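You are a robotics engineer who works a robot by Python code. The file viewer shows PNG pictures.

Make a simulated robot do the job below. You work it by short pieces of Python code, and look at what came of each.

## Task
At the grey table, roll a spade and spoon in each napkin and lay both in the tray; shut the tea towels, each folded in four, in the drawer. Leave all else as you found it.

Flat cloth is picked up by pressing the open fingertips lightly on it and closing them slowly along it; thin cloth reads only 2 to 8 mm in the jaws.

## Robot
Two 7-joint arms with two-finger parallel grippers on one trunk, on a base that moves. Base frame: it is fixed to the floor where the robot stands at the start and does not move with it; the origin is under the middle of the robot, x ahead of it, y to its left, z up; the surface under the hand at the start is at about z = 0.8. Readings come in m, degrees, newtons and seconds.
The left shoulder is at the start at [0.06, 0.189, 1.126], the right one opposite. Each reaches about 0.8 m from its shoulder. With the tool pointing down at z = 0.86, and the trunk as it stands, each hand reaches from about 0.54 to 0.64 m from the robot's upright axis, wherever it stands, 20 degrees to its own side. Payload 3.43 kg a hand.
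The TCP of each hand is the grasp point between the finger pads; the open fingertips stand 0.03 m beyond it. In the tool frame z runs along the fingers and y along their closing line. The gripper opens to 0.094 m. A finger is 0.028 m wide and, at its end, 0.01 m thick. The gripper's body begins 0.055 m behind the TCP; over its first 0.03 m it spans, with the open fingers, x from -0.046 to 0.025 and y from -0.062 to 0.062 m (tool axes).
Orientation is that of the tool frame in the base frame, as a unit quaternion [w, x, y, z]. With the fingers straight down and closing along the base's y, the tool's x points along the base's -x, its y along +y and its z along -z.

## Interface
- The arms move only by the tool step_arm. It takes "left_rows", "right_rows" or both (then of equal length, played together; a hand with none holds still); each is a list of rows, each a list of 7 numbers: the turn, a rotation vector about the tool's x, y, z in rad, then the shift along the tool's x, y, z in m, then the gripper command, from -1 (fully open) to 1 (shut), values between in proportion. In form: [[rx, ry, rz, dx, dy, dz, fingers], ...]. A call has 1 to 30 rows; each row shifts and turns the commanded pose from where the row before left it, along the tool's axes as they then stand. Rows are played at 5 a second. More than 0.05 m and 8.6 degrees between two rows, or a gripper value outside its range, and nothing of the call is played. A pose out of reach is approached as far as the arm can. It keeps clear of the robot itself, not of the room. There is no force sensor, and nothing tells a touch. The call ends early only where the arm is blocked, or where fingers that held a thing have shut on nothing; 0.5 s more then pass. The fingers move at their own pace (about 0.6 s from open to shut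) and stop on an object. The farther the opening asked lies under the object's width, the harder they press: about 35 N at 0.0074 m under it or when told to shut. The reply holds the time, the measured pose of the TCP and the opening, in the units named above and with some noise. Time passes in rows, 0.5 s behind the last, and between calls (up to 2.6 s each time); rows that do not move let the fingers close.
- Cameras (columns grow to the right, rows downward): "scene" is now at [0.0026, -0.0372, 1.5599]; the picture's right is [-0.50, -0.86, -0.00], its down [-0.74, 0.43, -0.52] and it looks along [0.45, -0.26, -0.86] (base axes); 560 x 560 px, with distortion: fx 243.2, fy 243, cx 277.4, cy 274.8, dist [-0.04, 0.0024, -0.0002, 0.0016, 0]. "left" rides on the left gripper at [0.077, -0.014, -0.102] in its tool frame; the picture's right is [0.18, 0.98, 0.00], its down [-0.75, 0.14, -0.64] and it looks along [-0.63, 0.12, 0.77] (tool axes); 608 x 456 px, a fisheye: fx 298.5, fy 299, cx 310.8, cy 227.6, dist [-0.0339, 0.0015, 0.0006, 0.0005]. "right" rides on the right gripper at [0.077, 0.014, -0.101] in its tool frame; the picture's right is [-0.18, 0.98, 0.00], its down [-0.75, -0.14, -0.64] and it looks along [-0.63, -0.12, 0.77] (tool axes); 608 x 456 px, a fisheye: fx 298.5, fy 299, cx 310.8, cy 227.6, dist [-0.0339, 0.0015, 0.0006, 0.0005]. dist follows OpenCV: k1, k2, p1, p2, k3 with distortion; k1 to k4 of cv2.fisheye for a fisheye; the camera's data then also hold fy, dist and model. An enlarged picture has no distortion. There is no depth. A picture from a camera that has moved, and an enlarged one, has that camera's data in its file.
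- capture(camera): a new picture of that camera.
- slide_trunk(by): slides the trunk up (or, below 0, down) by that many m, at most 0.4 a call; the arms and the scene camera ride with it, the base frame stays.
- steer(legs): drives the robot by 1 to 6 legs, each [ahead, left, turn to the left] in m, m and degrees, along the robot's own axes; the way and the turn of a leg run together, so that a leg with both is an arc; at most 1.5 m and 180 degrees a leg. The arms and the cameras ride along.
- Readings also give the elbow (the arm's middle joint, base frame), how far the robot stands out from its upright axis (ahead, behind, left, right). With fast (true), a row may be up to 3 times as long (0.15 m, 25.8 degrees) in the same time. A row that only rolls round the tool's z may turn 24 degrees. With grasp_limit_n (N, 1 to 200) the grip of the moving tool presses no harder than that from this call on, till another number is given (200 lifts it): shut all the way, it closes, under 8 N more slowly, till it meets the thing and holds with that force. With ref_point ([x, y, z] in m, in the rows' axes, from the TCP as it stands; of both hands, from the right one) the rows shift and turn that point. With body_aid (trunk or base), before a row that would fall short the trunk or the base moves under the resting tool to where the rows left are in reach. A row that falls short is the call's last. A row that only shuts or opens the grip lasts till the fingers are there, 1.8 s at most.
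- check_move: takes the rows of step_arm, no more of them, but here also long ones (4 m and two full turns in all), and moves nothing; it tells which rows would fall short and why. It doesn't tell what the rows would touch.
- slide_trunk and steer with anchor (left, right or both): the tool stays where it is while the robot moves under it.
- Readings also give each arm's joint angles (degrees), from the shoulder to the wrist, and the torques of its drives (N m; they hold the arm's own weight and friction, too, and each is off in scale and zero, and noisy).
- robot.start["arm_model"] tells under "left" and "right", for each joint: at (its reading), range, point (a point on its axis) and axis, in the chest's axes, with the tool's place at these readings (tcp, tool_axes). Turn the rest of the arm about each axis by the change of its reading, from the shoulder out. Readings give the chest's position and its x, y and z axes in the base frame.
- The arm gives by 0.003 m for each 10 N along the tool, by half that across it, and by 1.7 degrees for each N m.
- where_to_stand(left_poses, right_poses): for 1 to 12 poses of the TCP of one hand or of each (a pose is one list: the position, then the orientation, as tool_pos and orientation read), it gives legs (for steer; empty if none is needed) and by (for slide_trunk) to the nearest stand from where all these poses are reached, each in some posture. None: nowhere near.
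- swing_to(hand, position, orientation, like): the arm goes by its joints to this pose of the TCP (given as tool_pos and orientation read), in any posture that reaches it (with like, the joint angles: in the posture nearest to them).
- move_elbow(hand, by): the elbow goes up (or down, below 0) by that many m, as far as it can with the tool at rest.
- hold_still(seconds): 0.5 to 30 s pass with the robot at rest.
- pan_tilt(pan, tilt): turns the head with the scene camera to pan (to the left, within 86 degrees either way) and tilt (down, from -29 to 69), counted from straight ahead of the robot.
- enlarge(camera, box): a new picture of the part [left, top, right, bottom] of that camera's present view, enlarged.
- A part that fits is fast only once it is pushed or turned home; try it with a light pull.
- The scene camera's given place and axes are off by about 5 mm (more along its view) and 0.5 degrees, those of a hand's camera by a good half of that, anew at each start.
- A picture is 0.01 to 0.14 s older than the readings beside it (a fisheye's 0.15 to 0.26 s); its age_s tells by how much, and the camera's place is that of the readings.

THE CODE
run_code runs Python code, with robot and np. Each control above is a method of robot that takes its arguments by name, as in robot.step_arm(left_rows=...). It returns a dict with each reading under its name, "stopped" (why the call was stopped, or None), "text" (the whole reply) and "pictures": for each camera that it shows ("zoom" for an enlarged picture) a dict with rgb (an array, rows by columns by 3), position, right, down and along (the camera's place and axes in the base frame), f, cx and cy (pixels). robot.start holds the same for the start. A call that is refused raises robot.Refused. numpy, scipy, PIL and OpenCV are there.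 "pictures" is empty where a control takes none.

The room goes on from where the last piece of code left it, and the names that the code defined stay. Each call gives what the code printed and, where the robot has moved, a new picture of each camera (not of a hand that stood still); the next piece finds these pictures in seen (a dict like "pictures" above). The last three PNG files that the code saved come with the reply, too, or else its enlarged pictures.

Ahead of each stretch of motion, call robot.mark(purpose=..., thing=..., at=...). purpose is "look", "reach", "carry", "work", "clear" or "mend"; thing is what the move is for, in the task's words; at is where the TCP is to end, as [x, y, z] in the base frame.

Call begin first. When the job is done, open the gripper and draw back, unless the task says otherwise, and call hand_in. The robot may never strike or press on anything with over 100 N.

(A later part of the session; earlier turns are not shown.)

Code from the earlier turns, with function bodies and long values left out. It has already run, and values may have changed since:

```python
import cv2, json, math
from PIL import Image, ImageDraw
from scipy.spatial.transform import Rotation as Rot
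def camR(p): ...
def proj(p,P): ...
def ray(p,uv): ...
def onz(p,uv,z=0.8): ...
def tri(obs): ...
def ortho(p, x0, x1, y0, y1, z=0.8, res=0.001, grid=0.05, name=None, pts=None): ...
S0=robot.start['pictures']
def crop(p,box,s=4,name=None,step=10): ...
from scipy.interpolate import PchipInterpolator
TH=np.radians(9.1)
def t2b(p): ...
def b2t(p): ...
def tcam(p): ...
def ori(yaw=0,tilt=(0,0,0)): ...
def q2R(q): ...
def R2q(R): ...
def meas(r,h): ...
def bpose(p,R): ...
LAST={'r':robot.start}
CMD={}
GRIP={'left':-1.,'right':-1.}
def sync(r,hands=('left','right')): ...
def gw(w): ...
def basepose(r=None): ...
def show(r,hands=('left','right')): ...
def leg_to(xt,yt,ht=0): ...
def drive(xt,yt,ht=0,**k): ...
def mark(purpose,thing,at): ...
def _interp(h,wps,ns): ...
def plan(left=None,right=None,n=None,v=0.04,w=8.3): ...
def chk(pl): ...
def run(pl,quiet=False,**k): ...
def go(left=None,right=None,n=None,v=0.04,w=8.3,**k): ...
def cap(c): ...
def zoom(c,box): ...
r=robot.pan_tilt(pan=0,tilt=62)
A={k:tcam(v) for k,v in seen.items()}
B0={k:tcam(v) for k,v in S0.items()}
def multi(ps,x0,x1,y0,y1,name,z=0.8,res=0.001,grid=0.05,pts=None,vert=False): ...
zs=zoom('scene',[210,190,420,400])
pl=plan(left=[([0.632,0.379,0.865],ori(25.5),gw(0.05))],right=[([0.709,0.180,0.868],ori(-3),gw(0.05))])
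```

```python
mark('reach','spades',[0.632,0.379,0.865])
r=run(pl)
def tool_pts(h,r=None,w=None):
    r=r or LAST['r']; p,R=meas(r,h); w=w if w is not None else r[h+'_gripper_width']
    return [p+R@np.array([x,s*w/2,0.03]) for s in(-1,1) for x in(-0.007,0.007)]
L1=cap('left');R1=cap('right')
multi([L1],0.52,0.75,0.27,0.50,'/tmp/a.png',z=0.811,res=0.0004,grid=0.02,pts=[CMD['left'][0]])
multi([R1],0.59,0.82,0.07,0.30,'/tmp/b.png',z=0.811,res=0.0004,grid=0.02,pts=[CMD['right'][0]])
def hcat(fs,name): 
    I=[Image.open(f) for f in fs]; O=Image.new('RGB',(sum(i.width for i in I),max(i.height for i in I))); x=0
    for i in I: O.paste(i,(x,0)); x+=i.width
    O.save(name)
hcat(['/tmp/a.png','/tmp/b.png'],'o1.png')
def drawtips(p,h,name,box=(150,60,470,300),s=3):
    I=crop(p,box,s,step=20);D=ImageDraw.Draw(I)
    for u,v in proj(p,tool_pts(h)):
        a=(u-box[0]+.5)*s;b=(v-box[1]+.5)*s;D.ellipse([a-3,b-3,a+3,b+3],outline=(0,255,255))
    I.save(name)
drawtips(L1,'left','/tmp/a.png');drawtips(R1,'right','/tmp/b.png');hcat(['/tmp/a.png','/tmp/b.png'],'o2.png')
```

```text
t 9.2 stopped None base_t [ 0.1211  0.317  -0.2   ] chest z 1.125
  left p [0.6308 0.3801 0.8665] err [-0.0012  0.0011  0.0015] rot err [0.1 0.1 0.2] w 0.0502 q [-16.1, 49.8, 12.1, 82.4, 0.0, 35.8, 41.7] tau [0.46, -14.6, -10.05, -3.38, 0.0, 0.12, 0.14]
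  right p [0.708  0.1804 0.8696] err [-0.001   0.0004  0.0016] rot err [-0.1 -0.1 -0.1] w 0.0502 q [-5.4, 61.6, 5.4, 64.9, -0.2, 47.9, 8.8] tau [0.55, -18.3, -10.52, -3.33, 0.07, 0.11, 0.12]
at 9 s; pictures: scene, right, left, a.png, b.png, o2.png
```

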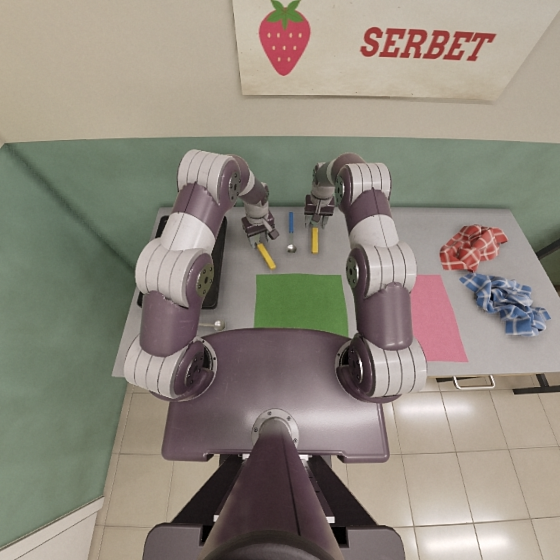

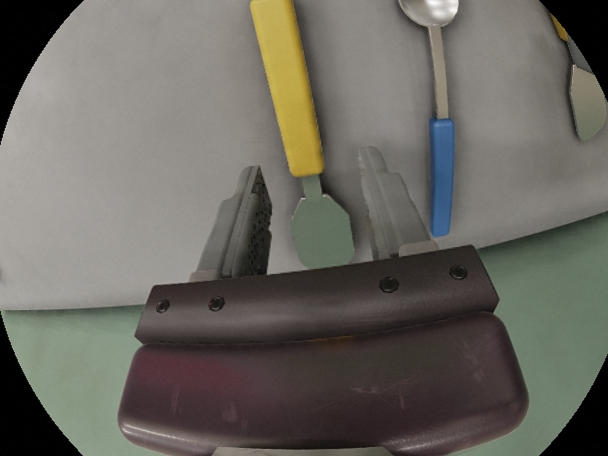

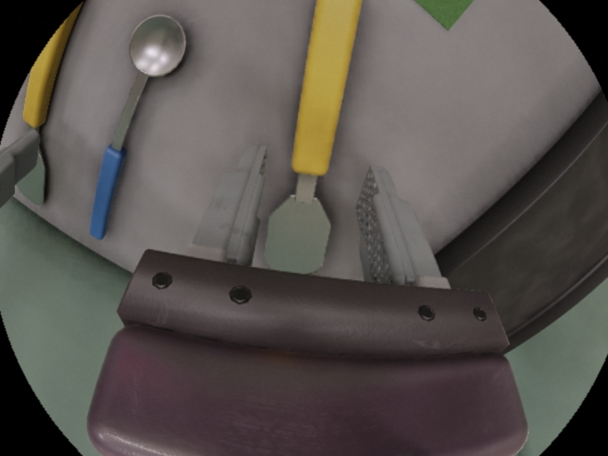

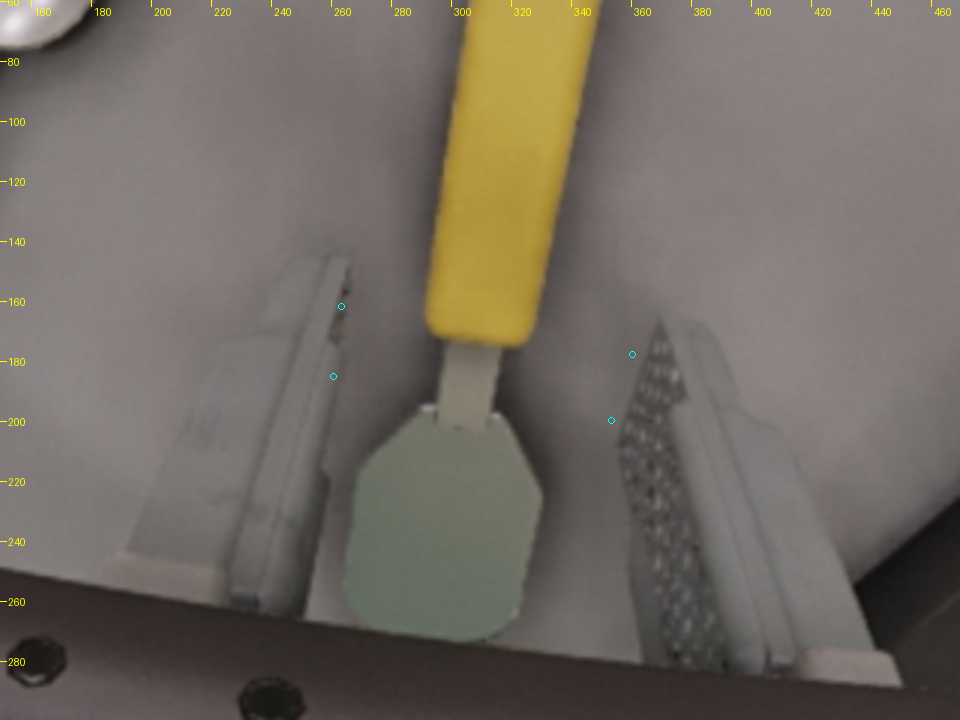

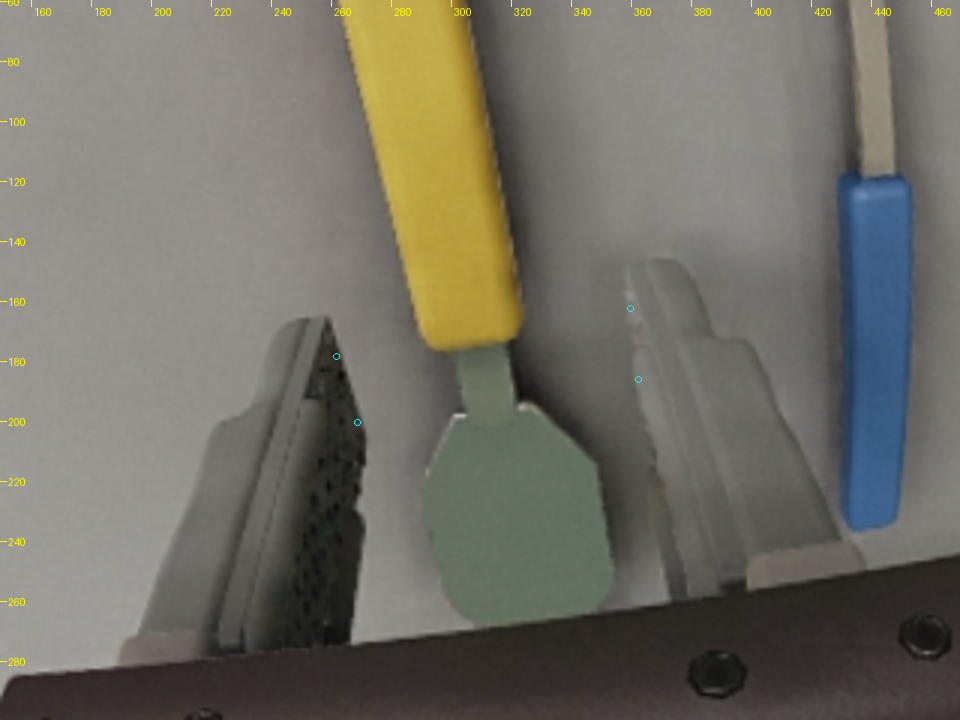

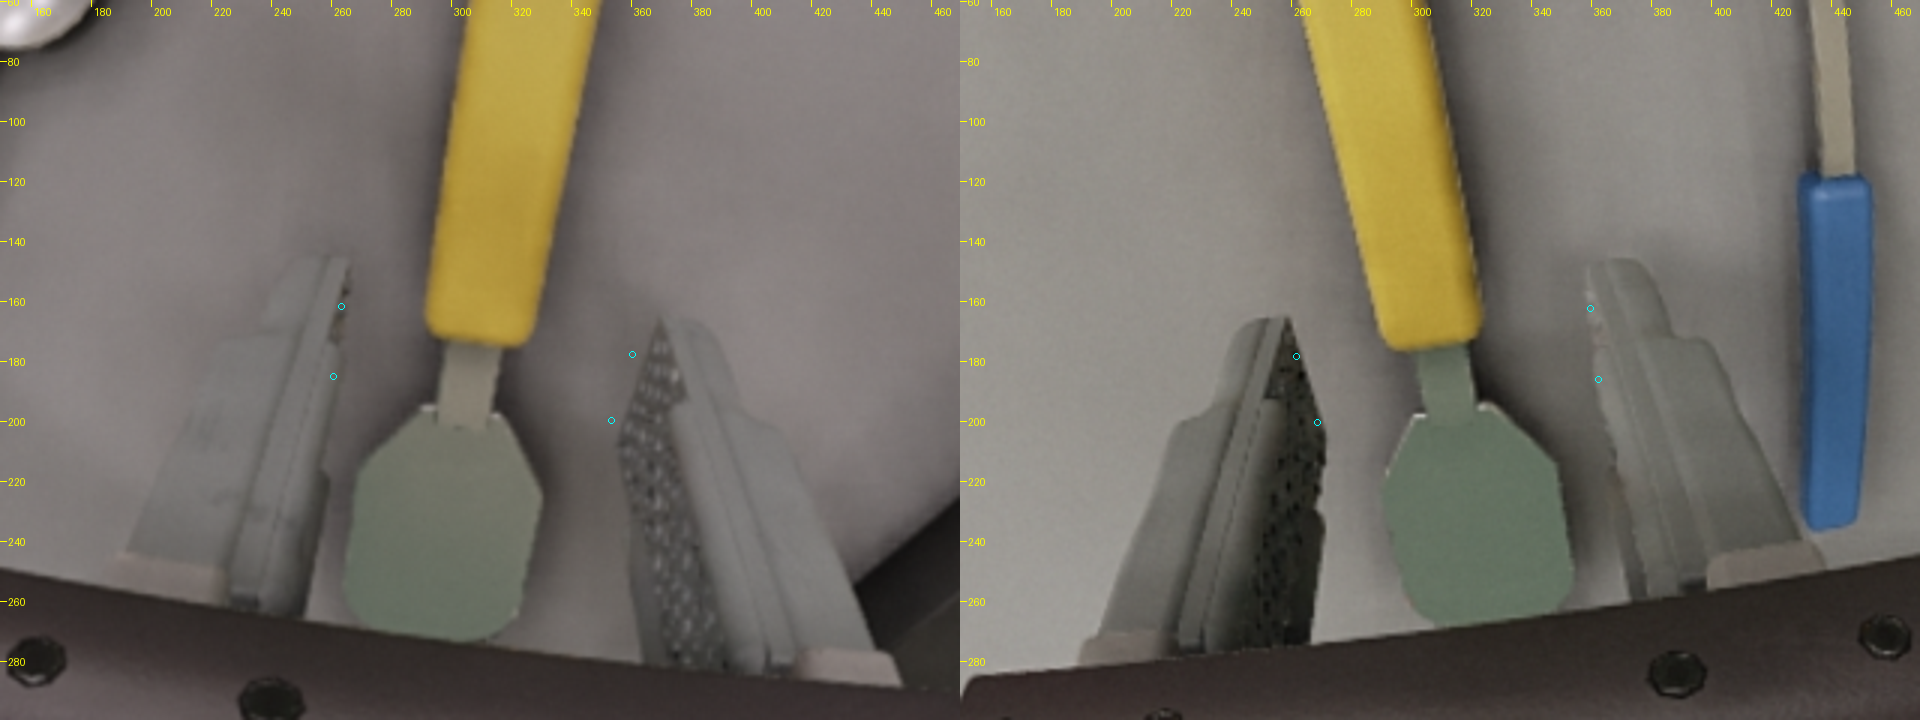

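```python
def orthoI(p,x0,x1,y0,y1,z=0.8,res=0.001,grid=0.05,pts=None):
    im=ortho(p,x0,x1,y0,y1,z=z,res=res); H,W=im.shape[:2]
    I=Image.fromarray(im).convert('RGBA');O=Image.new('RGBA',I.size,(0,0,0,0));D=ImageDraw.Draw(O)
    if grid:
        for x in np.arange(np.ceil(x0/grid-1e-6)*grid,x1,grid):
            r=(x1-x)/res;D.line([(0,r),(W,r)],fill=(255,255,0,60));D.text((2,r-11),'%.2f'%x,fill=(255,255,0,255))
        for y in np.arange(np.ceil(y0/grid-1e-6)*grid,y1,grid):
            c=(y1-y)/res;D.line([(c,0),(c,H)],fill=(255,255,0,60));D.text((c+2,2),'%.2f'%y,fill=(255,255,0,255))
    if pts is not None:
        for q in pts:
            r=(x1-q[0])/res;c=(y1-q[1])/res;D.ellipse([c-3,r-3,c+3,r+3],outline=(0,255,255,255))
    return Image.alpha_composite(I,O).convert('RGB')
def hcat(I,name):
    I=[Image.fromarray(i) if isinstance(i,np.ndarray) else i for i in I]; O=Image.new('RGB',(sum(i.width for i in I),max(i.height for i in I))); x=0
    for i in I: O.paste(i,(x,0)); x+=i.width
    O.save(name)
def tool_pts(h,r=None,w=None):
    r=r or LAST['r']; p,R=meas(r,h); w=w if w is not None else r[h+'_gripper_width']
    return [p+R@np.array([x,s*w/2,0.03]) for s in(-1,1) for x in(-0.014,0.014)]
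print(proj(L1,tool_pts('left')),proj(R1,tool_pts('right')))
print('bowl L/L',tri([(L1,(157.5,45)),(A['left'],(330,216))]))
print('green corner L/L',tri([(L1,(448,30)),(A['left'],(537,125))]))
print('spoon neck L/R',tri([(L1,(116,149)),(R1,(442,119))]))
print('spoon end L/R',tri([(L1,(96,238)),(R1,(439,235))]))
hcat([orthoI(L1,0.52,0.84,0.22,0.48,z=0.811,res=0.0004,grid=0.02,pts=[CMD['left'][0]]),orthoI(R1,0.52,0.84,0.12,0.38,z=0.811,res=0.0004,grid=0.02,pts=[CMD['right'][0]])],'o1.png')
```

```text
[[259.5863 196.0495]
 [264.7989 149.3537]
 [350.1306 209.749 ]
 [364.1366 166.0154]] [[272.0854 210.5769]
 [257.9525 166.5545]
 [363.4062 196.847 ]
 [358.2866 149.8212]]
bowl L/L (array([0.6187, 0.2662, 0.8091]), [array([-0.6,  0.4]), array([ 0.4, -0.5])])
green corner L/L (array([0.5179, 0.3921, 0.8033]), [array([-0.9,  0.2]), array([ 0.6, -0.3])])
spoon neck L/R (array([0.7001, 0.2635, 0.8049]), [array([-0.1,  0.8]), array([-0.5, -0.8])])
spoon end L/R (array([0.7972, 0.2625, 0.8075]), [array([ 0.3, -2.1]), array([1.1, 2.1])])
at 9 s; pictures: o1.png
```

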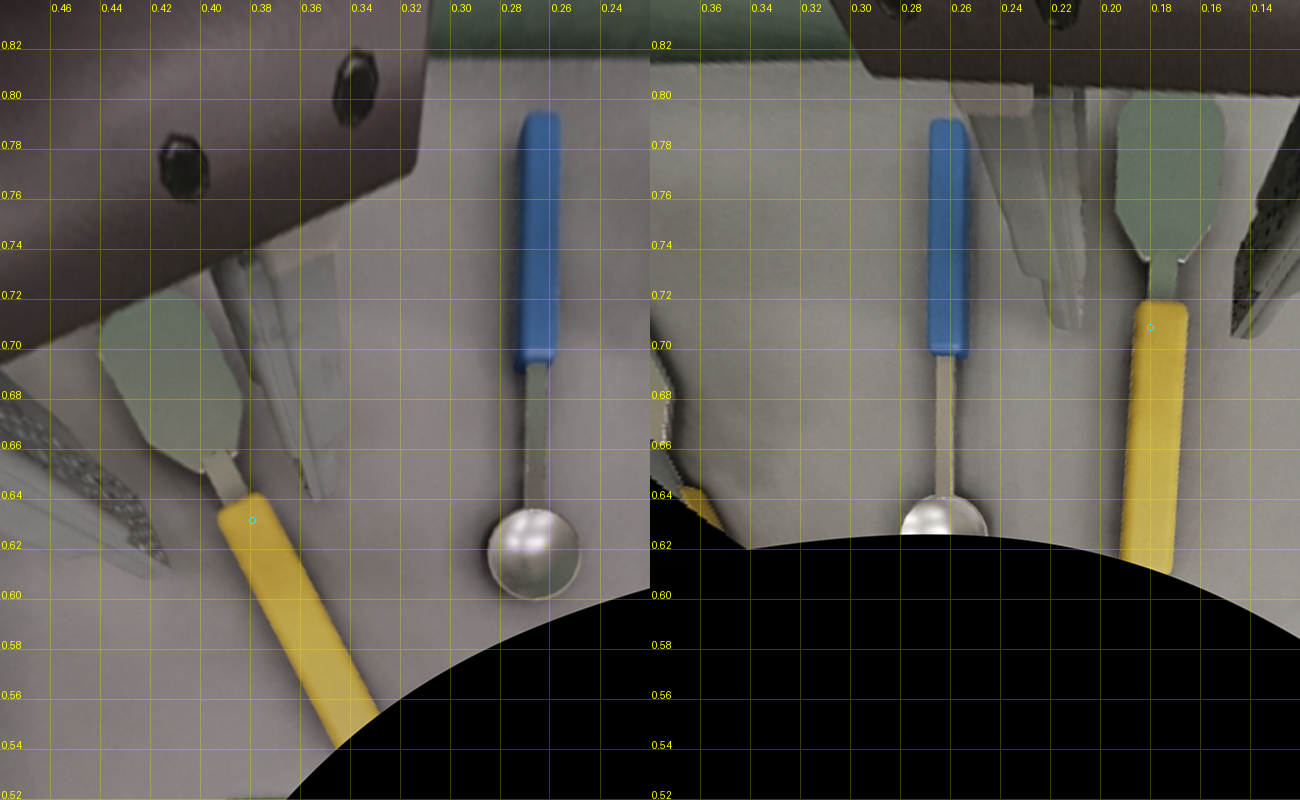

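```python
mark('reach','spades',[0.6235,0.375,0.831])
r=go(left=[([0.6235,0.375,0.831],ori(26.8),gw(0.042)),(None,None,1)],right=[([0.702,0.1767,0.831],ori(-3.3),gw(0.042)),(None,None,1)],n=[4,1])
```

```text
t 10.8 stopped None base_t [ 0.1211  0.317  -0.2   ] chest z 1.1251
  left p [0.6222 0.3758 0.8318] err [-0.0013  0.0008  0.0008] rot err [ 0.2  0.1 -0. ] w 0.0209 q [-17.0, 53.0, 14.0, 81.6, -0.3, 31.3, 43.8] tau [0.33, -15.37, -10.03, -3.03, -0.05, 0.07, 0.17]
  right p [0.7013 0.1774 0.8326] err [-0.0007  0.0007  0.0016] rot err [-0.1 -0.2  0.2] w 0.0209 q [-5.2, 64.4, 7.3, 64.7, -0.2, 43.4, 8.5] tau [0.64, -17.77, -9.42, -2.44, -0.04, -0.01, 0.17]
at 11 s; pictures: scene, right, left
```

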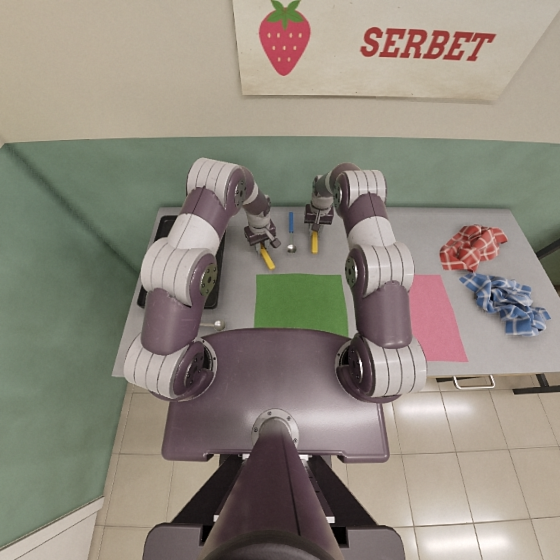

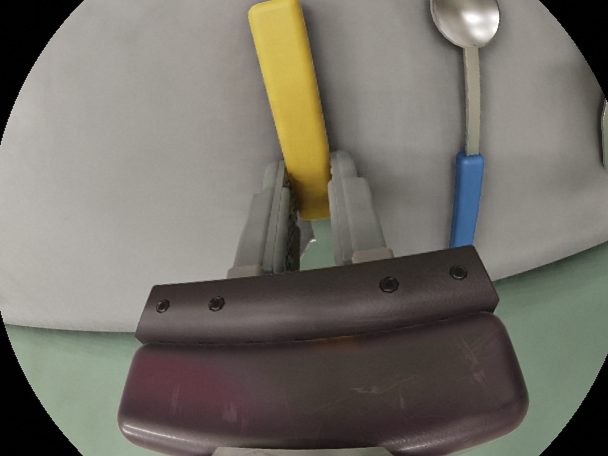

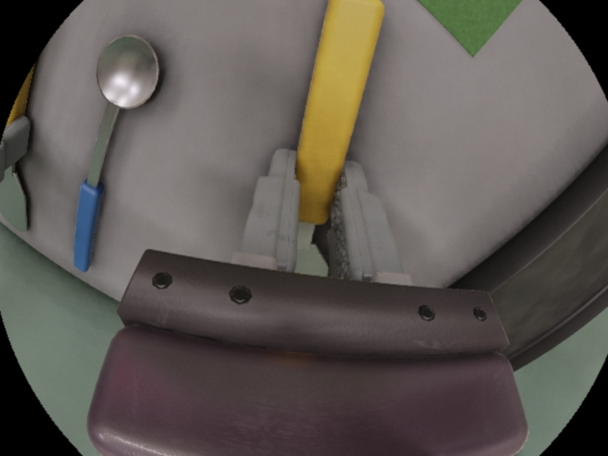

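```python
mark('carry','spades',[0.413,0.244,0.836])
pl=plan(left=[([0.61,0.372,0.875],ori(15),1),([0.42,0.25,0.865],ori(-86),1),([0.413,0.244,0.836],ori(-90),1)],
        right=[([0.685,0.155,0.875],ori(-12),1),([0.427,-0.105,0.865],ori(-87),1),([0.418,-0.1135,0.837],ori(-90),1)],n=[3,0,4])
c=chk(pl)
if 'every row' in c['text']: r=run(pl)
```

```text
check 20 rows: every row is in reach
t 15.8 stopped None base_t [ 0.1211  0.317  -0.2   ] chest z 1.125
  left p [0.4126 0.2443 0.8366] err [-0.0004  0.0003  0.0006] rot err [ 0.1 -0.2  0.1] w 0.0209 q [-49.1, 36.1, 26.0, 104.3, -0.8, 13.4, -40.1] tau [0.61, -11.63, -8.61, -1.62, -0.11, 0.11, 0.17]
  right p [ 0.4169 -0.1138  0.8376] err [-0.0011 -0.0003  0.0006] rot err [-0.2  0.  -0. ] w 0.0209 q [46.3, 34.1, 27.6, 106.3, -0.4, 11.8, 44.3] tau [0.25, -13.21, -7.92, -0.99, 0.09, 0.07, 0.14]
at 16 s; pictures: scene, right, left
```

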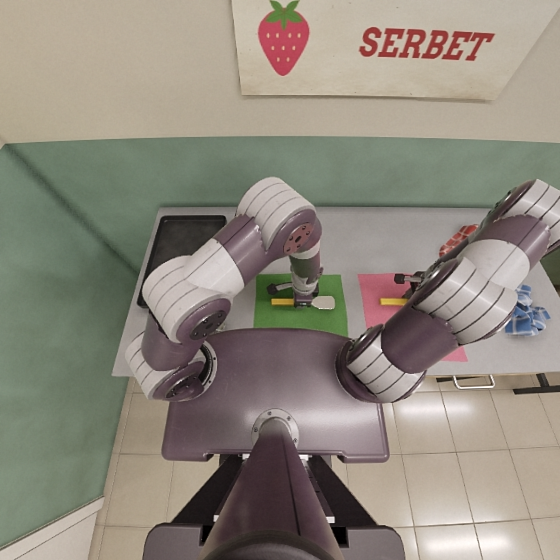

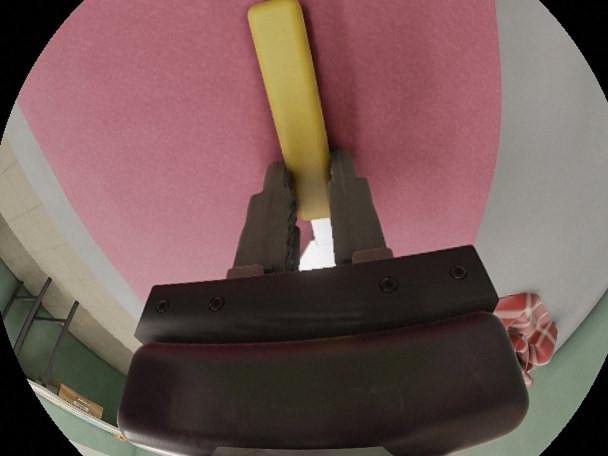

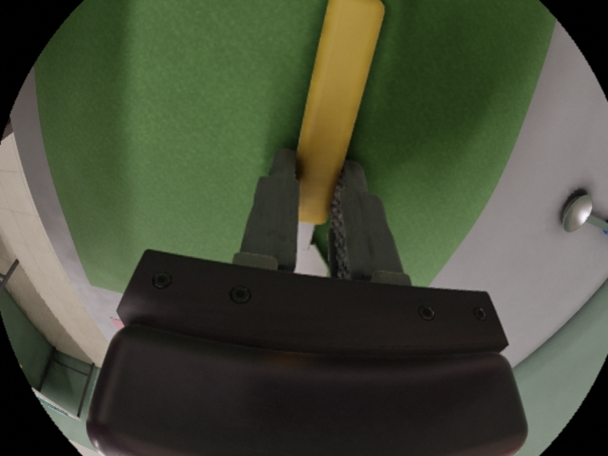

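```python
mark('clear','spades',[0.413,0.244,0.87])
pl=plan(left=[(None,None,gw(0.034)),([0.408,0.255,0.875],ori(-90),gw(0.04)),([0.339,0.593,0.862],ori(-92),gw(0.04))],
        right=[(None,None,gw(0.034)),([0.425,-0.105,0.878],ori(-86),gw(0.04)),([0.714,0.2615,0.858],ori(-1),gw(0.04))],n=[1,3,0])
c=chk(pl)
if 'every row' in c['text']:
    mark('reach','spoons',[0.339,0.593,0.862]); r=run(pl)
    L2=cap('left');R2=cap('right')
    hcat([orthoI(L2,0.25,0.45,0.46,0.72,z=0.809,res=0.0004,grid=0.02,pts=[CMD['left'][0]]),orthoI(R2,0.60,0.82,0.16,0.36,z=0.809,res=0.0004,grid=0.02,pts=[CMD['right'][0]])],'o1.png')
```

```text
check 17 rows: every row is in reach
t 20.7 stopped None base_t [ 0.1211  0.317  -0.2   ] chest z 1.1253
  left p [0.3379 0.5933 0.8629] err [-0.0011  0.0003  0.0009] rot err [-0.2  0.1  0.1] w 0.0399 q [28.9, 11.4, 44.7, 132.7, -0.9, -8.7, -120.1] tau [0.47, -6.5, -5.88, 0.74, -0.02, 0.03, 0.16]
  right p [0.7126 0.2635 0.8595] err [-0.0014  0.002   0.0015] rot err [ 0.1  0.1 -0.1] w 0.041 q [-13.9, 67.3, 4.9, 55.3, 0.2, 52.5, 15.1] tau [0.6, -18.89, -10.92, -3.7, 0.09, 0.11, 0.13]
at 21 s; pictures: scene, right, left, o1.png
```

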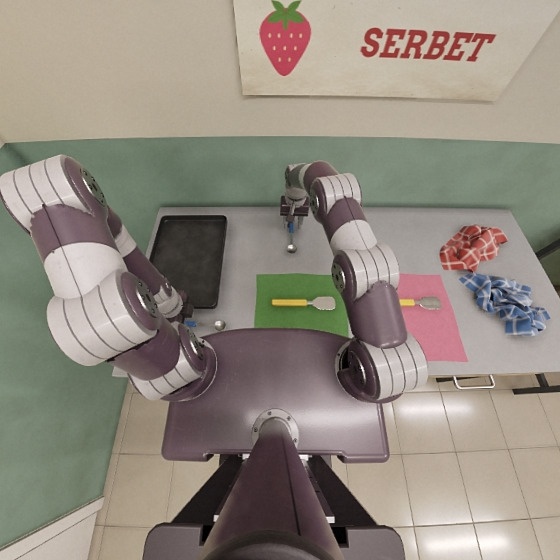

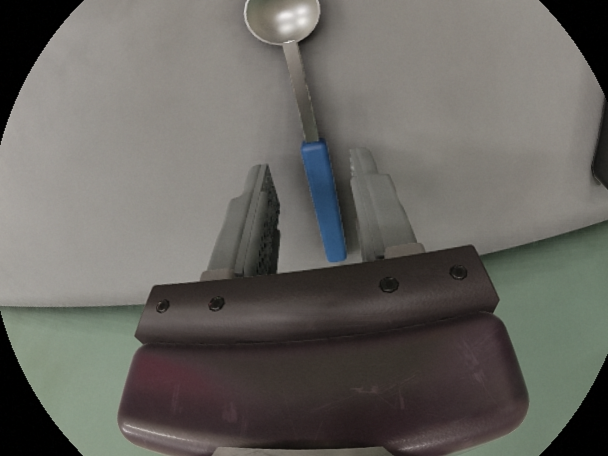

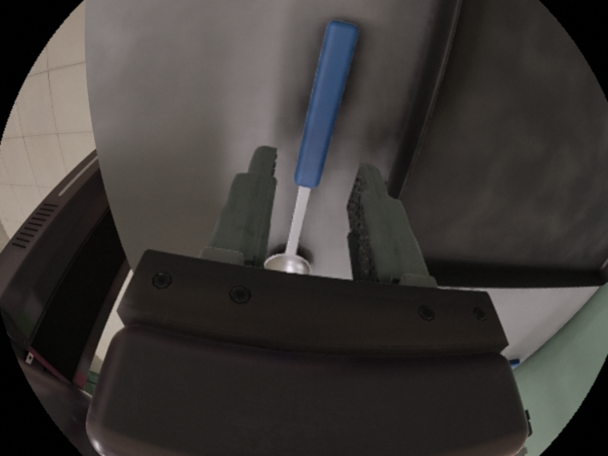

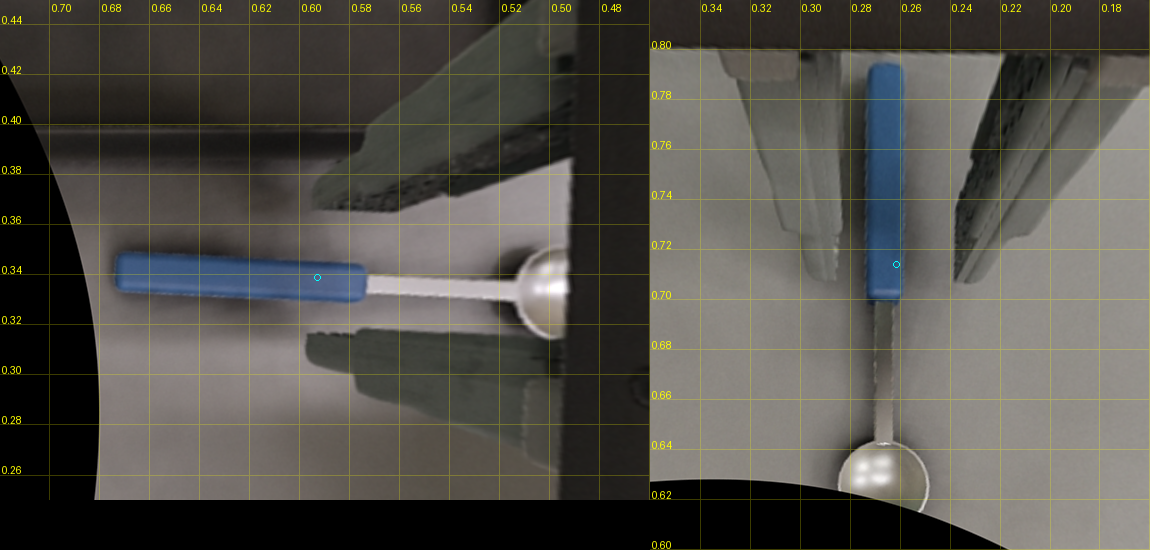

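```python
mark('reach','spoons',[0.3365,0.5885,0.831])
r=go(left=[([0.3365,0.5885,0.8315],ori(-92.3),gw(0.032)),(None,None,1)],right=[([0.716,0.2645,0.8315],ori(-0.6),gw(0.032)),(None,None,1)],n=[4,1])
if min(r['left_gripper_width'],r['right_gripper_width'])>0.01:
    mark('carry','spoons',[0.413,0.257,0.862])
    pl=plan(left=[([0.338,0.57,0.875],ori(-92),1),([0.413,0.257,0.865],ori(-90),1)],
        right=[([0.70,0.24,0.875],ori(8),1),([0.418,-0.1005,0.865],ori(90),1)],n=[3,0])
    c=chk(pl)
    if 'every row' in c['text']:
        r=run(pl)
        L3=cap('left');R3=cap('right')
        hcat([orthoI(L3,0.33,0.55,0.10,0.40,z=0.814,res=0.0004,grid=0.02,pts=[CMD['left'][0]]),orthoI(R3,0.33,0.55,-0.26,0.04,z=0.814,res=0.0004,grid=0.02,pts=[CMD['right'][0]])],'o1.png')
```

```text
t 22.4 stopped None base_t [ 0.1211  0.317  -0.2   ] chest z 1.1253
  left p [0.3358 0.5889 0.8322] err [-0.0007  0.0004  0.0007] rot err [ 0.1 -0.2  0.3] w 0.0148 q [27.9, 17.0, 49.7, 128.1, -0.1, -15.2, -119.9] tau [0.29, -6.42, -5.95, 1.1, 0.06, 0.07, 0.11]
  right p [0.7148 0.2658 0.8321] err [-0.0012  0.0013  0.0006] rot err [-0.1  0.  -0. ] w 0.0148 q [-14.2, 71.5, 4.8, 52.2, -0.1, 51.3, 15.0] tau [0.59, -19.82, -10.83, -3.44, 0.06, 0.04, 0.13]
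check 15 rows: every row is in reach
t 26.0 stopped None base_t [ 0.1211  0.317  -0.2   ] chest z 1.1279
  left p [0.4131 0.257  0.8657] err [ 0.0001 -0.      0.0007] rot err [-0.1  0.2  0.2] w 0.0148 q [-47.4, 26.6, 33.5, 102.8, 0.8, 17.2, -43.3] tau [0.4, -10.99, -8.66, -1.96, -0.07, 0.12, 0.2]
  right p [ 0.4168 -0.0995  0.8659] err [-0.0012  0.001   0.0009] rot err [ 0.1 -0.1 -0.3] w 0.0148 q [44.7, 28.8, 27.5, 110.0, 0.4, 13.6, -134.7] tau [0.56, -11.79, -7.95, -1.39, 0.15, 0.12, 0.08]
at 26 s; pictures: scene, right, left, o1.png
```

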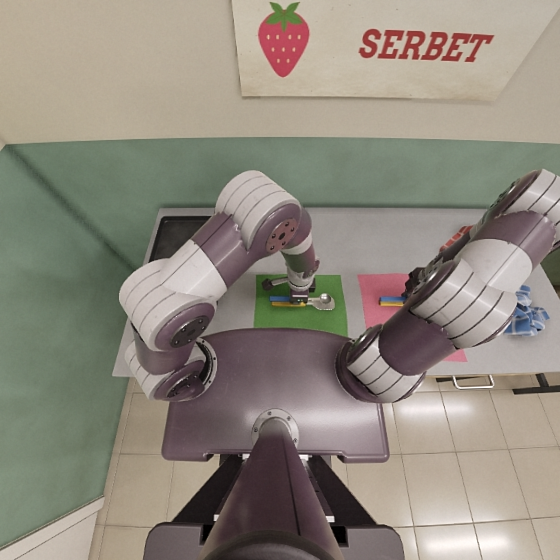

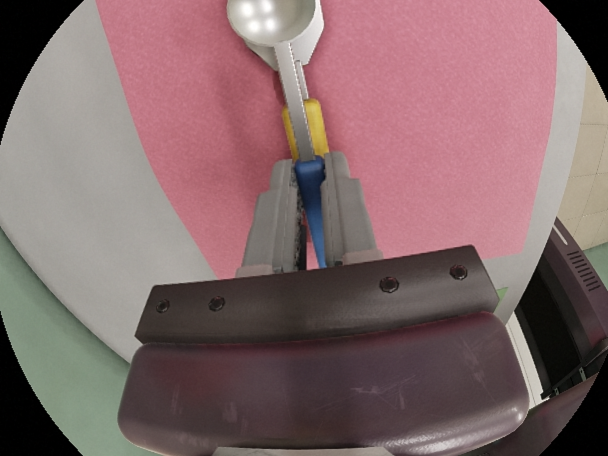

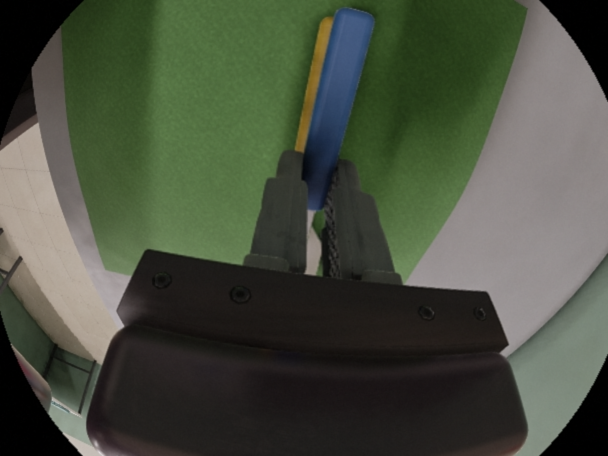

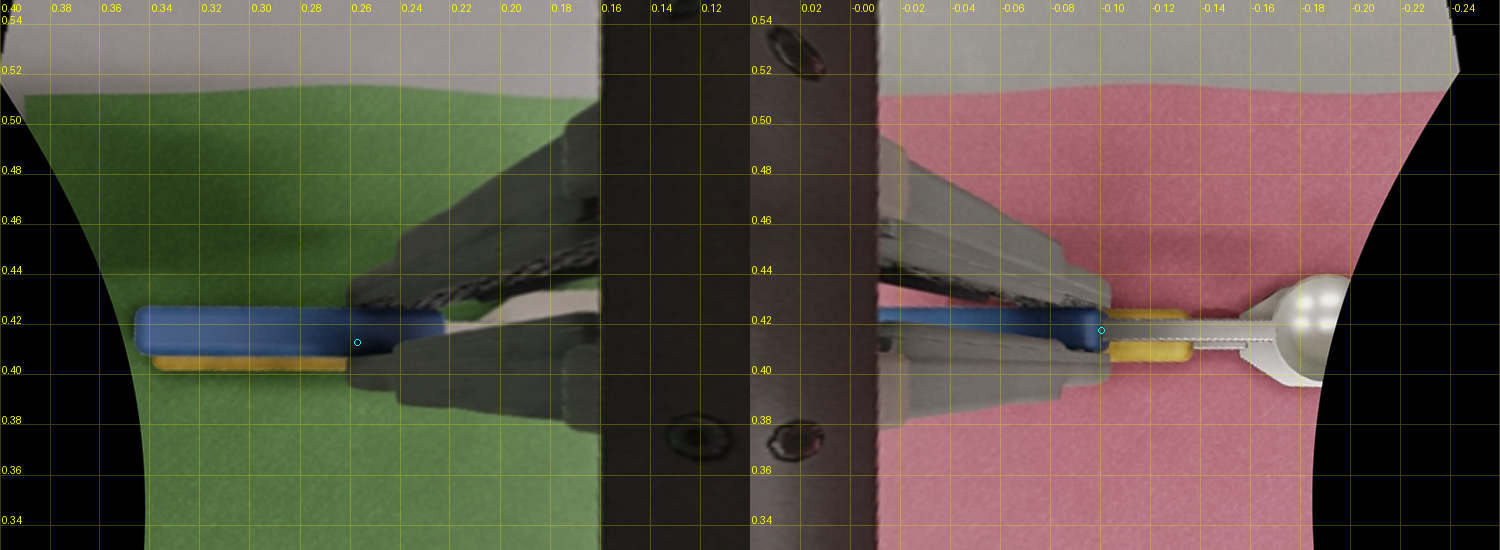

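```python
mark('carry','spoons',[0.411,0.255,0.847])
r=go(left=[([0.411,0.255,0.847],ori(-90),1),(None,None,1)],right=[([0.417,-0.1025,0.847],ori(90),1),(None,None,1)],n=[3,1])
```

```text
t 27.0 stopped None base_t [ 0.1211  0.317  -0.2   ] chest z 1.1281
  left p [0.4109 0.2545 0.8481] err [-0.0001 -0.0005  0.0011] rot err [0.1 0.2 0.2] w 0.0148 q [-48.0, 29.5, 34.4, 101.0, 0.4, 15.3, -42.3] tau [0.67, -10.62, -8.22, -1.7, 0.04, -0.07, 0.16]
  right p [ 0.4164 -0.1022  0.8493] err [-0.0006  0.0003  0.0023] rot err [ 0.4 -0.1 -0.3] w 0.0148 q [45.2, 31.7, 28.3, 108.0, 1.7, 12.1, -136.4] tau [0.31, -10.01, -6.27, -0.29, 0.14, 0.12, 0.12]
at 27 s; pictures: scene, right, left
```

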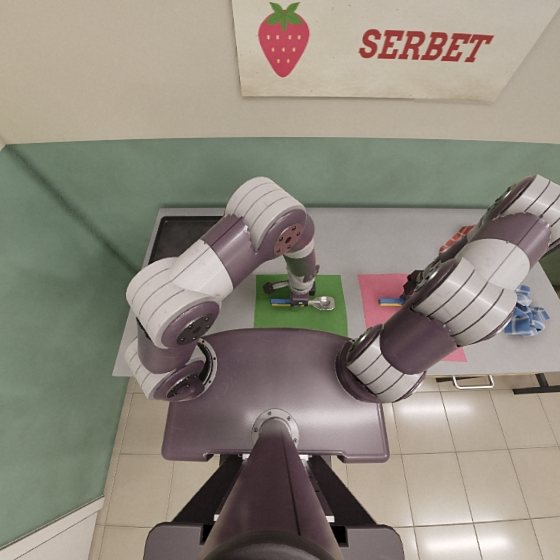

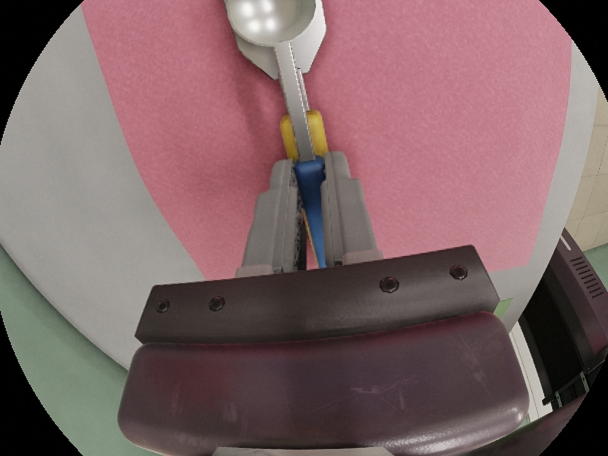

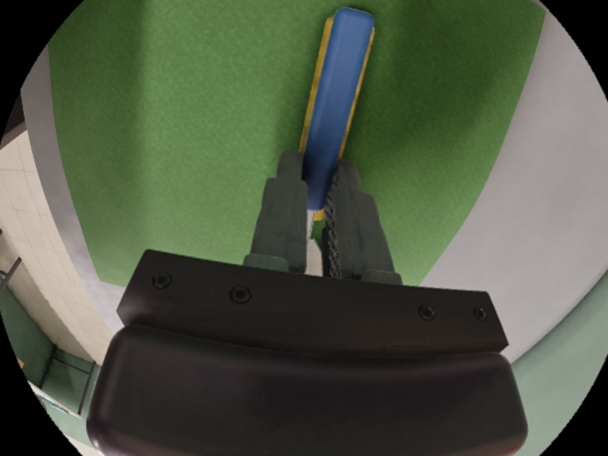

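```python
mark('clear','spoons',[0.44,0.28,0.885])
r=go(left=[(None,None,gw(0.03)),([0.413,0.257,0.875],None,gw(0.04)),([0.50,0.36,0.90],None,gw(0.04))],
     right=[(None,None,gw(0.03)),([0.419,-0.10,0.875],None,gw(0.04)),([0.50,0.02,0.90],None,gw(0.04))],n=[2,2,4])
mark('reach','green napkin',[0.36,0.29,0.90])
r=drive(-0.02,0.244,0)
zs=zoom('scene',[200,170,400,370])
```

```text
t 29.8 stopped None base_t [ 0.1211  0.317  -0.2   ] chest z 1.1278
  left p [0.4996 0.3613 0.9002] err [-0.0004  0.0013  0.0002] rot err [-0.1  0.1  0.2] w 0.0399 q [-24.9, 22.8, 30.7, 103.4, 0.3, 23.1, -65.4] tau [0.51, -10.6, -8.8, -2.27, -0.08, 0.06, 0.18]
  right p [0.4997 0.0208 0.9007] err [-0.0003  0.0008  0.0007] rot err [ 0.1 -0.1  0.1] w 0.0407 q [19.2, 24.3, 25.2, 110.8, 0.2, 19.6, -109.4] tau [0.12, -12.2, -7.87, -1.32, 0.08, 0.01, 0.17]
t 31.7 stopped None base_t [-0.0152  0.2456  0.6   ] chest z 1.128
  left p [0.3601 0.2879 0.9007] err [0. 0. 0.] rot err [0. 0. 0.] w 0.0399 q [-24.9, 22.7, 30.7, 103.4, 0.3, 23.0, -65.3] tau [1.03, -10.01, -8.94, -2.66, -0.01, 0.15, 0.09]
  right p [ 0.3608 -0.0525  0.9009] err [0. 0. 0.] rot err [0. 0. 0.] w 0.0407 q [19.2, 24.3, 25.2, 110.9, 0.2, 19.5, -109.5] tau [-0.15, -11.06, -8.12, -1.78, 0.03, 0.14, 0.18]
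at 32 s; pictures: scene, right, left, 041_zoom.png
```

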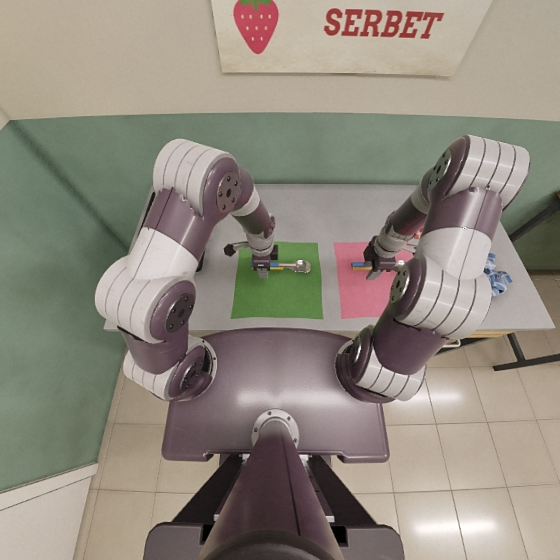

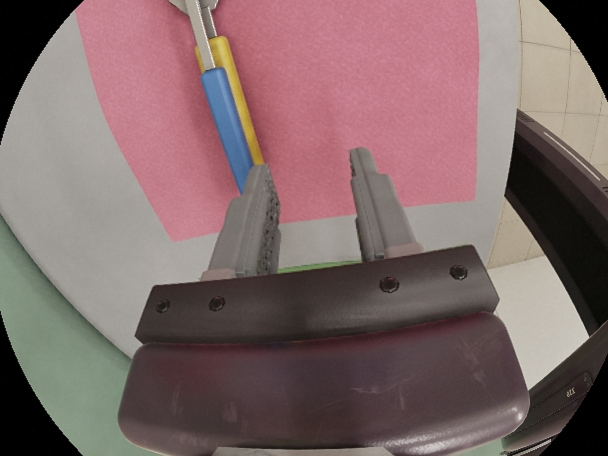

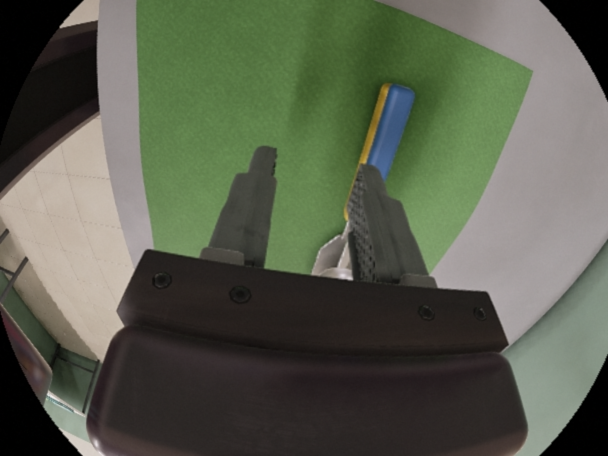

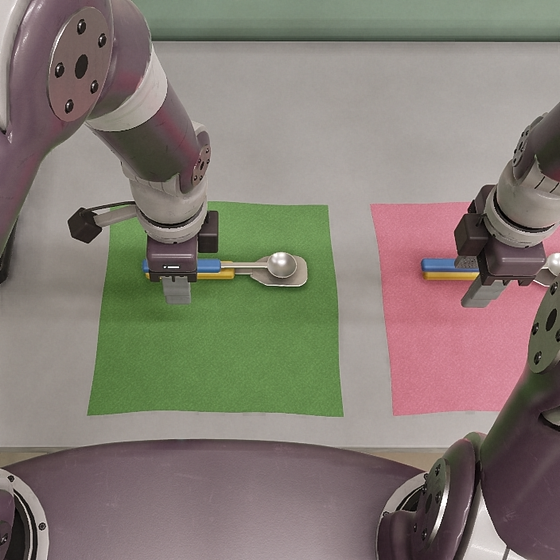

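```python
from scipy.optimize import least_squares
A2={k:tcam(v) for k,v in seen.items()}
print('L',onz(A2['left'],[(532,71)],0.803),'R',onz(A2['right'],[(173,241),(475,199)],0.803))
print('S',onz(zs,[(328,205),(343,416),(87,415),(370,204),(393,415)],0.803))
hcat([orthoI(p,0.17,0.57,-0.1,0.45,z=0.803,res=0.0009) for p in (zs,A2['left'],A2['right'])],'o1.png')
```

```text
L [[0.5161 0.3905 0.803 ]] R [[0.5133 0.0261 0.803 ]
 [0.2245 0.0267 0.803 ]]
S [[0.5296 0.0943 0.803 ]
 [0.2309 0.0982 0.803 ]
 [0.2304 0.3963 0.803 ]
 [0.5316 0.0365 0.803 ]
 [0.2324 0.0399 0.803 ]]
at 32 s; pictures: o1.png
```

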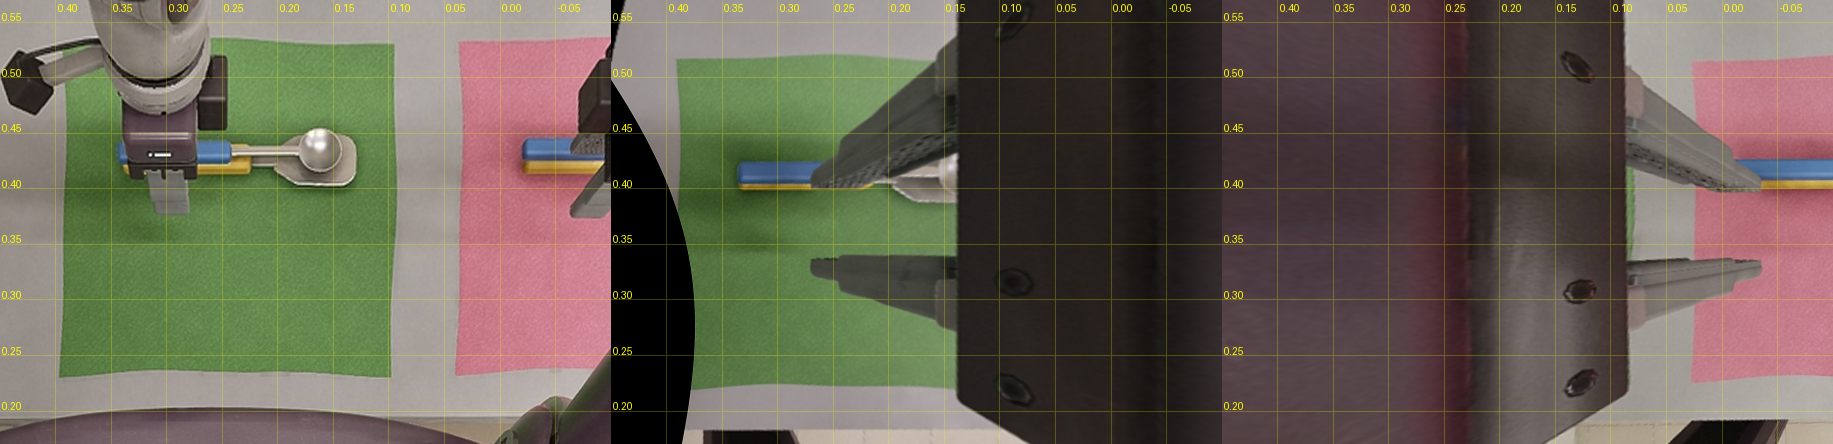

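```python
SC=np.array([-0.0125,-0.004,0])
def scam(p):
    q=dict(p); q['position']=q['position']+SC; return q
def zoomS(box): return scam(zoom('scene',box))
def capS(): return scam(cap('scene'))
mark('reach','green napkin',[0.487,0.353,0.831])
pl=plan(left=[([0.483,0.351,0.865],ori(-90),gw(0.036)),([0.487,0.353,0.831],ori(-90),gw(0.036))],
        right=[([0.483,0.127,0.865],ori(90),gw(0.036)),([0.487,0.133,0.832],ori(90),gw(0.036))],n=[0,4])
c=chk(pl)
if 'every row' in c['text']: r=run(pl)
```

```text
check 10 rows: every row is in reach
t 34.6 stopped None base_t [-0.0153  0.2456  0.6   ] chest z 1.128
  left p [0.4873 0.353  0.8302] err [ 0.0003 -0.     -0.0008] rot err [-0.2  0.1  0.3] w 0.0369 q [-10.6, 48.0, 24.1, 76.9, 0.4, 31.0, -79.7] tau [0.32, -14.65, -9.99, -3.14, -0.07, 0.11, 0.19]
  right p [0.4882 0.1335 0.8319] err [ 0.0012  0.0005 -0.0001] rot err [-0.2  0.   0.3] w 0.0376 q [-9.7, 50.0, 18.7, 81.5, -0.3, 29.7, -80.1] tau [0.59, -16.77, -9.28, -2.3, 0.08, 0.04, 0.11]
at 35 s; pictures: scene, right, left
```

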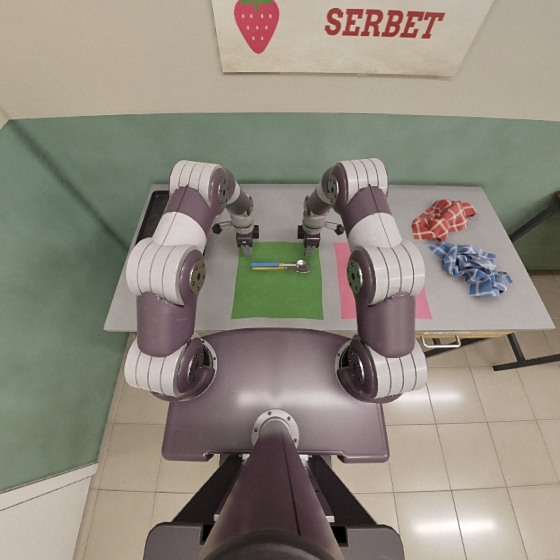

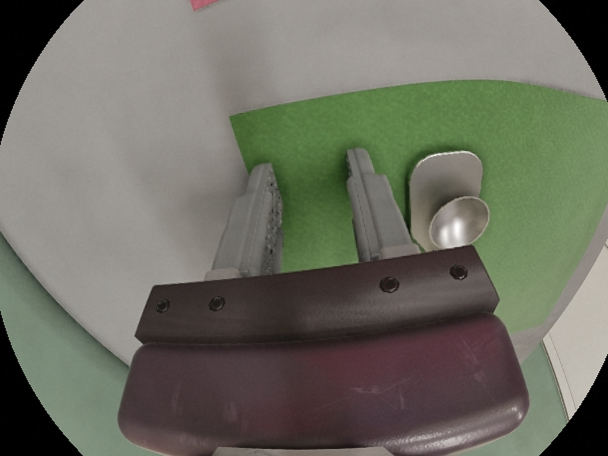

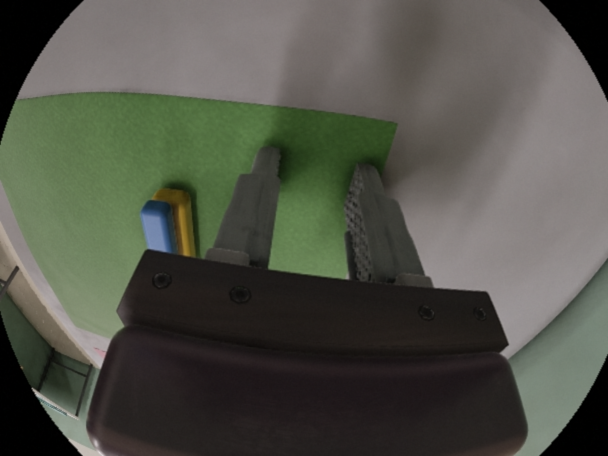

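```python
LOG=[]
def fz(r0,r1,h):
    "rise of the upward force on the tool between two readings at nearly the same pose"
    q=np.radians(r1[h+'_joint angles']); a=np.cumsum(q[1:4])
    # horizontal lever arms from joints 2,3,4
    p=np.array(r1[h+'_tool_pos']); C=np.array(r1['chest position']); Ax=np.array(r1['chest axes'])
    sh=C+np.array([0.0585,0.189 if h=='left' else -0.189,0])@Ax
    l2=np.hypot(*(p-sh)[:2]); l3=l2-0.1586*np.sin(a[0]); l4=np.hypot(*(p-np.array(r1[h+'_elbow']))[:2])
    L=np.array([l2,l3,l4]); d=np.array(r1[h+'_joint torques'][1:4])-np.array(r0[h+'_joint torques'][1:4])
    return np.round(d/L,1)
r0=LAST['r']
r=go(left=[([0.487,0.353,0.828],None,None)],right=[([0.487,0.133,0.829],None,None)],n=[1])
print(fz(r0,r,'left'),fz(r0,r,'right'))
```

```text
t 35.6 stopped None base_t [-0.0153  0.2456  0.6   ] chest z 1.128
  left p [0.488  0.3527 0.8291] err [ 0.001  -0.0003  0.0011] rot err [-0.1  0.1 -0.2] w 0.0361 q [-10.6, 48.4, 24.0, 76.4, 0.3, 31.2, -80.0] tau [0.21, -12.01, -8.58, -2.42, -0.04, 0.06, 0.1]
  right p [0.4874 0.1335 0.8295] err [0.0004 0.0005 0.0005] rot err [-0.1  0.1 -0.2] w 0.0346 q [-9.7, 50.4, 18.7, 81.3, -0.3, 29.6, -79.6] tau [0.43, -15.16, -8.77, -1.89, 0.08, 0.09, 0.15]
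[5.8 4.2 4.2] [3.6 1.6 2.5]
at 36 s; pictures: scene
```

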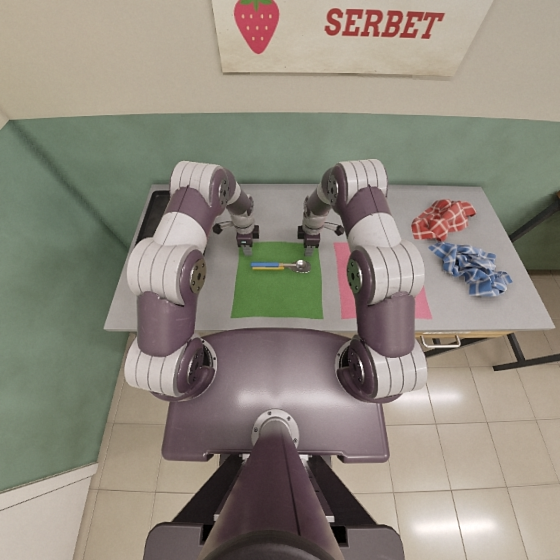

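```python
def lin(left=None,right=None,**k):
    "explicit rows: lists of (p,R,g) one per row"
    pl={}
    for h,W in (('left',left),('right',right)):
        if not W: continue
        P=[CMD[h][0]];RR=[CMD[h][1]];G=[GRIP[h]]
        for p,R,g in W:
            P.append(np.array(p,float) if p is not None else P[-1]);RR.append(R if R is not None else RR[-1]);G.append(g if g is not None else G[-1])
        rows=[[float(a) for a in Rot.from_matrix(RR[j-1].T@RR[j]).as_rotvec()]+[float(a) for a in RR[j-1].T@(P[j]-P[j-1])]+[float(G[j])] for j in range(1,len(P))]
        pl[h]=(rows,np.array(P),RR,np.array(G))
    return pl
def pinch_rows(h,shift,w0,n=5,dz=0):
    p0=CMD[h][0]; W=[]
    for i in range(1,n+1):
        f=i/n; W.append((p0+np.array(shift)*f+np.array([0,0,dz]),None,gw(w0*(1-f))))
    W.append((None,None,1))
    return W
mark('work','green napkin',[0.471,0.353,0.828])
r=run(lin(left=pinch_rows('left',[-0.016,0,0],0.036),right=pinch_rows('right',[-0.016,0,0],0.036,dz=-0.001)))
zs=zoomS([220,205,340,325])
```

```text
t 36.9 stopped None base_t [-0.0152  0.2456  0.6   ] chest z 1.128
  left p [0.4722 0.3525 0.8291] err [ 0.0012 -0.0005  0.0011] rot err [-0.1 -0.2 -0.1] w 0.008 q [-11.1, 45.5, 26.0, 80.2, 0.1, 28.0, -79.5] tau [0.35, -11.48, -7.92, -1.63, -0.02, 0.43, 0.14]
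  right p [0.472  0.1334 0.83  ] err [0.001  0.0004 0.002 ] rot err [-0.1 -0.2 -0.2] w 0.0084 q [-10.0, 47.7, 20.6, 84.9, -0.3, 26.4, -79.2] tau [0.13, -13.7, -7.23, -0.87, 0.09, 0.29, 0.16]
at 37 s; pictures: scene, right, left, 049_zoom.png
```

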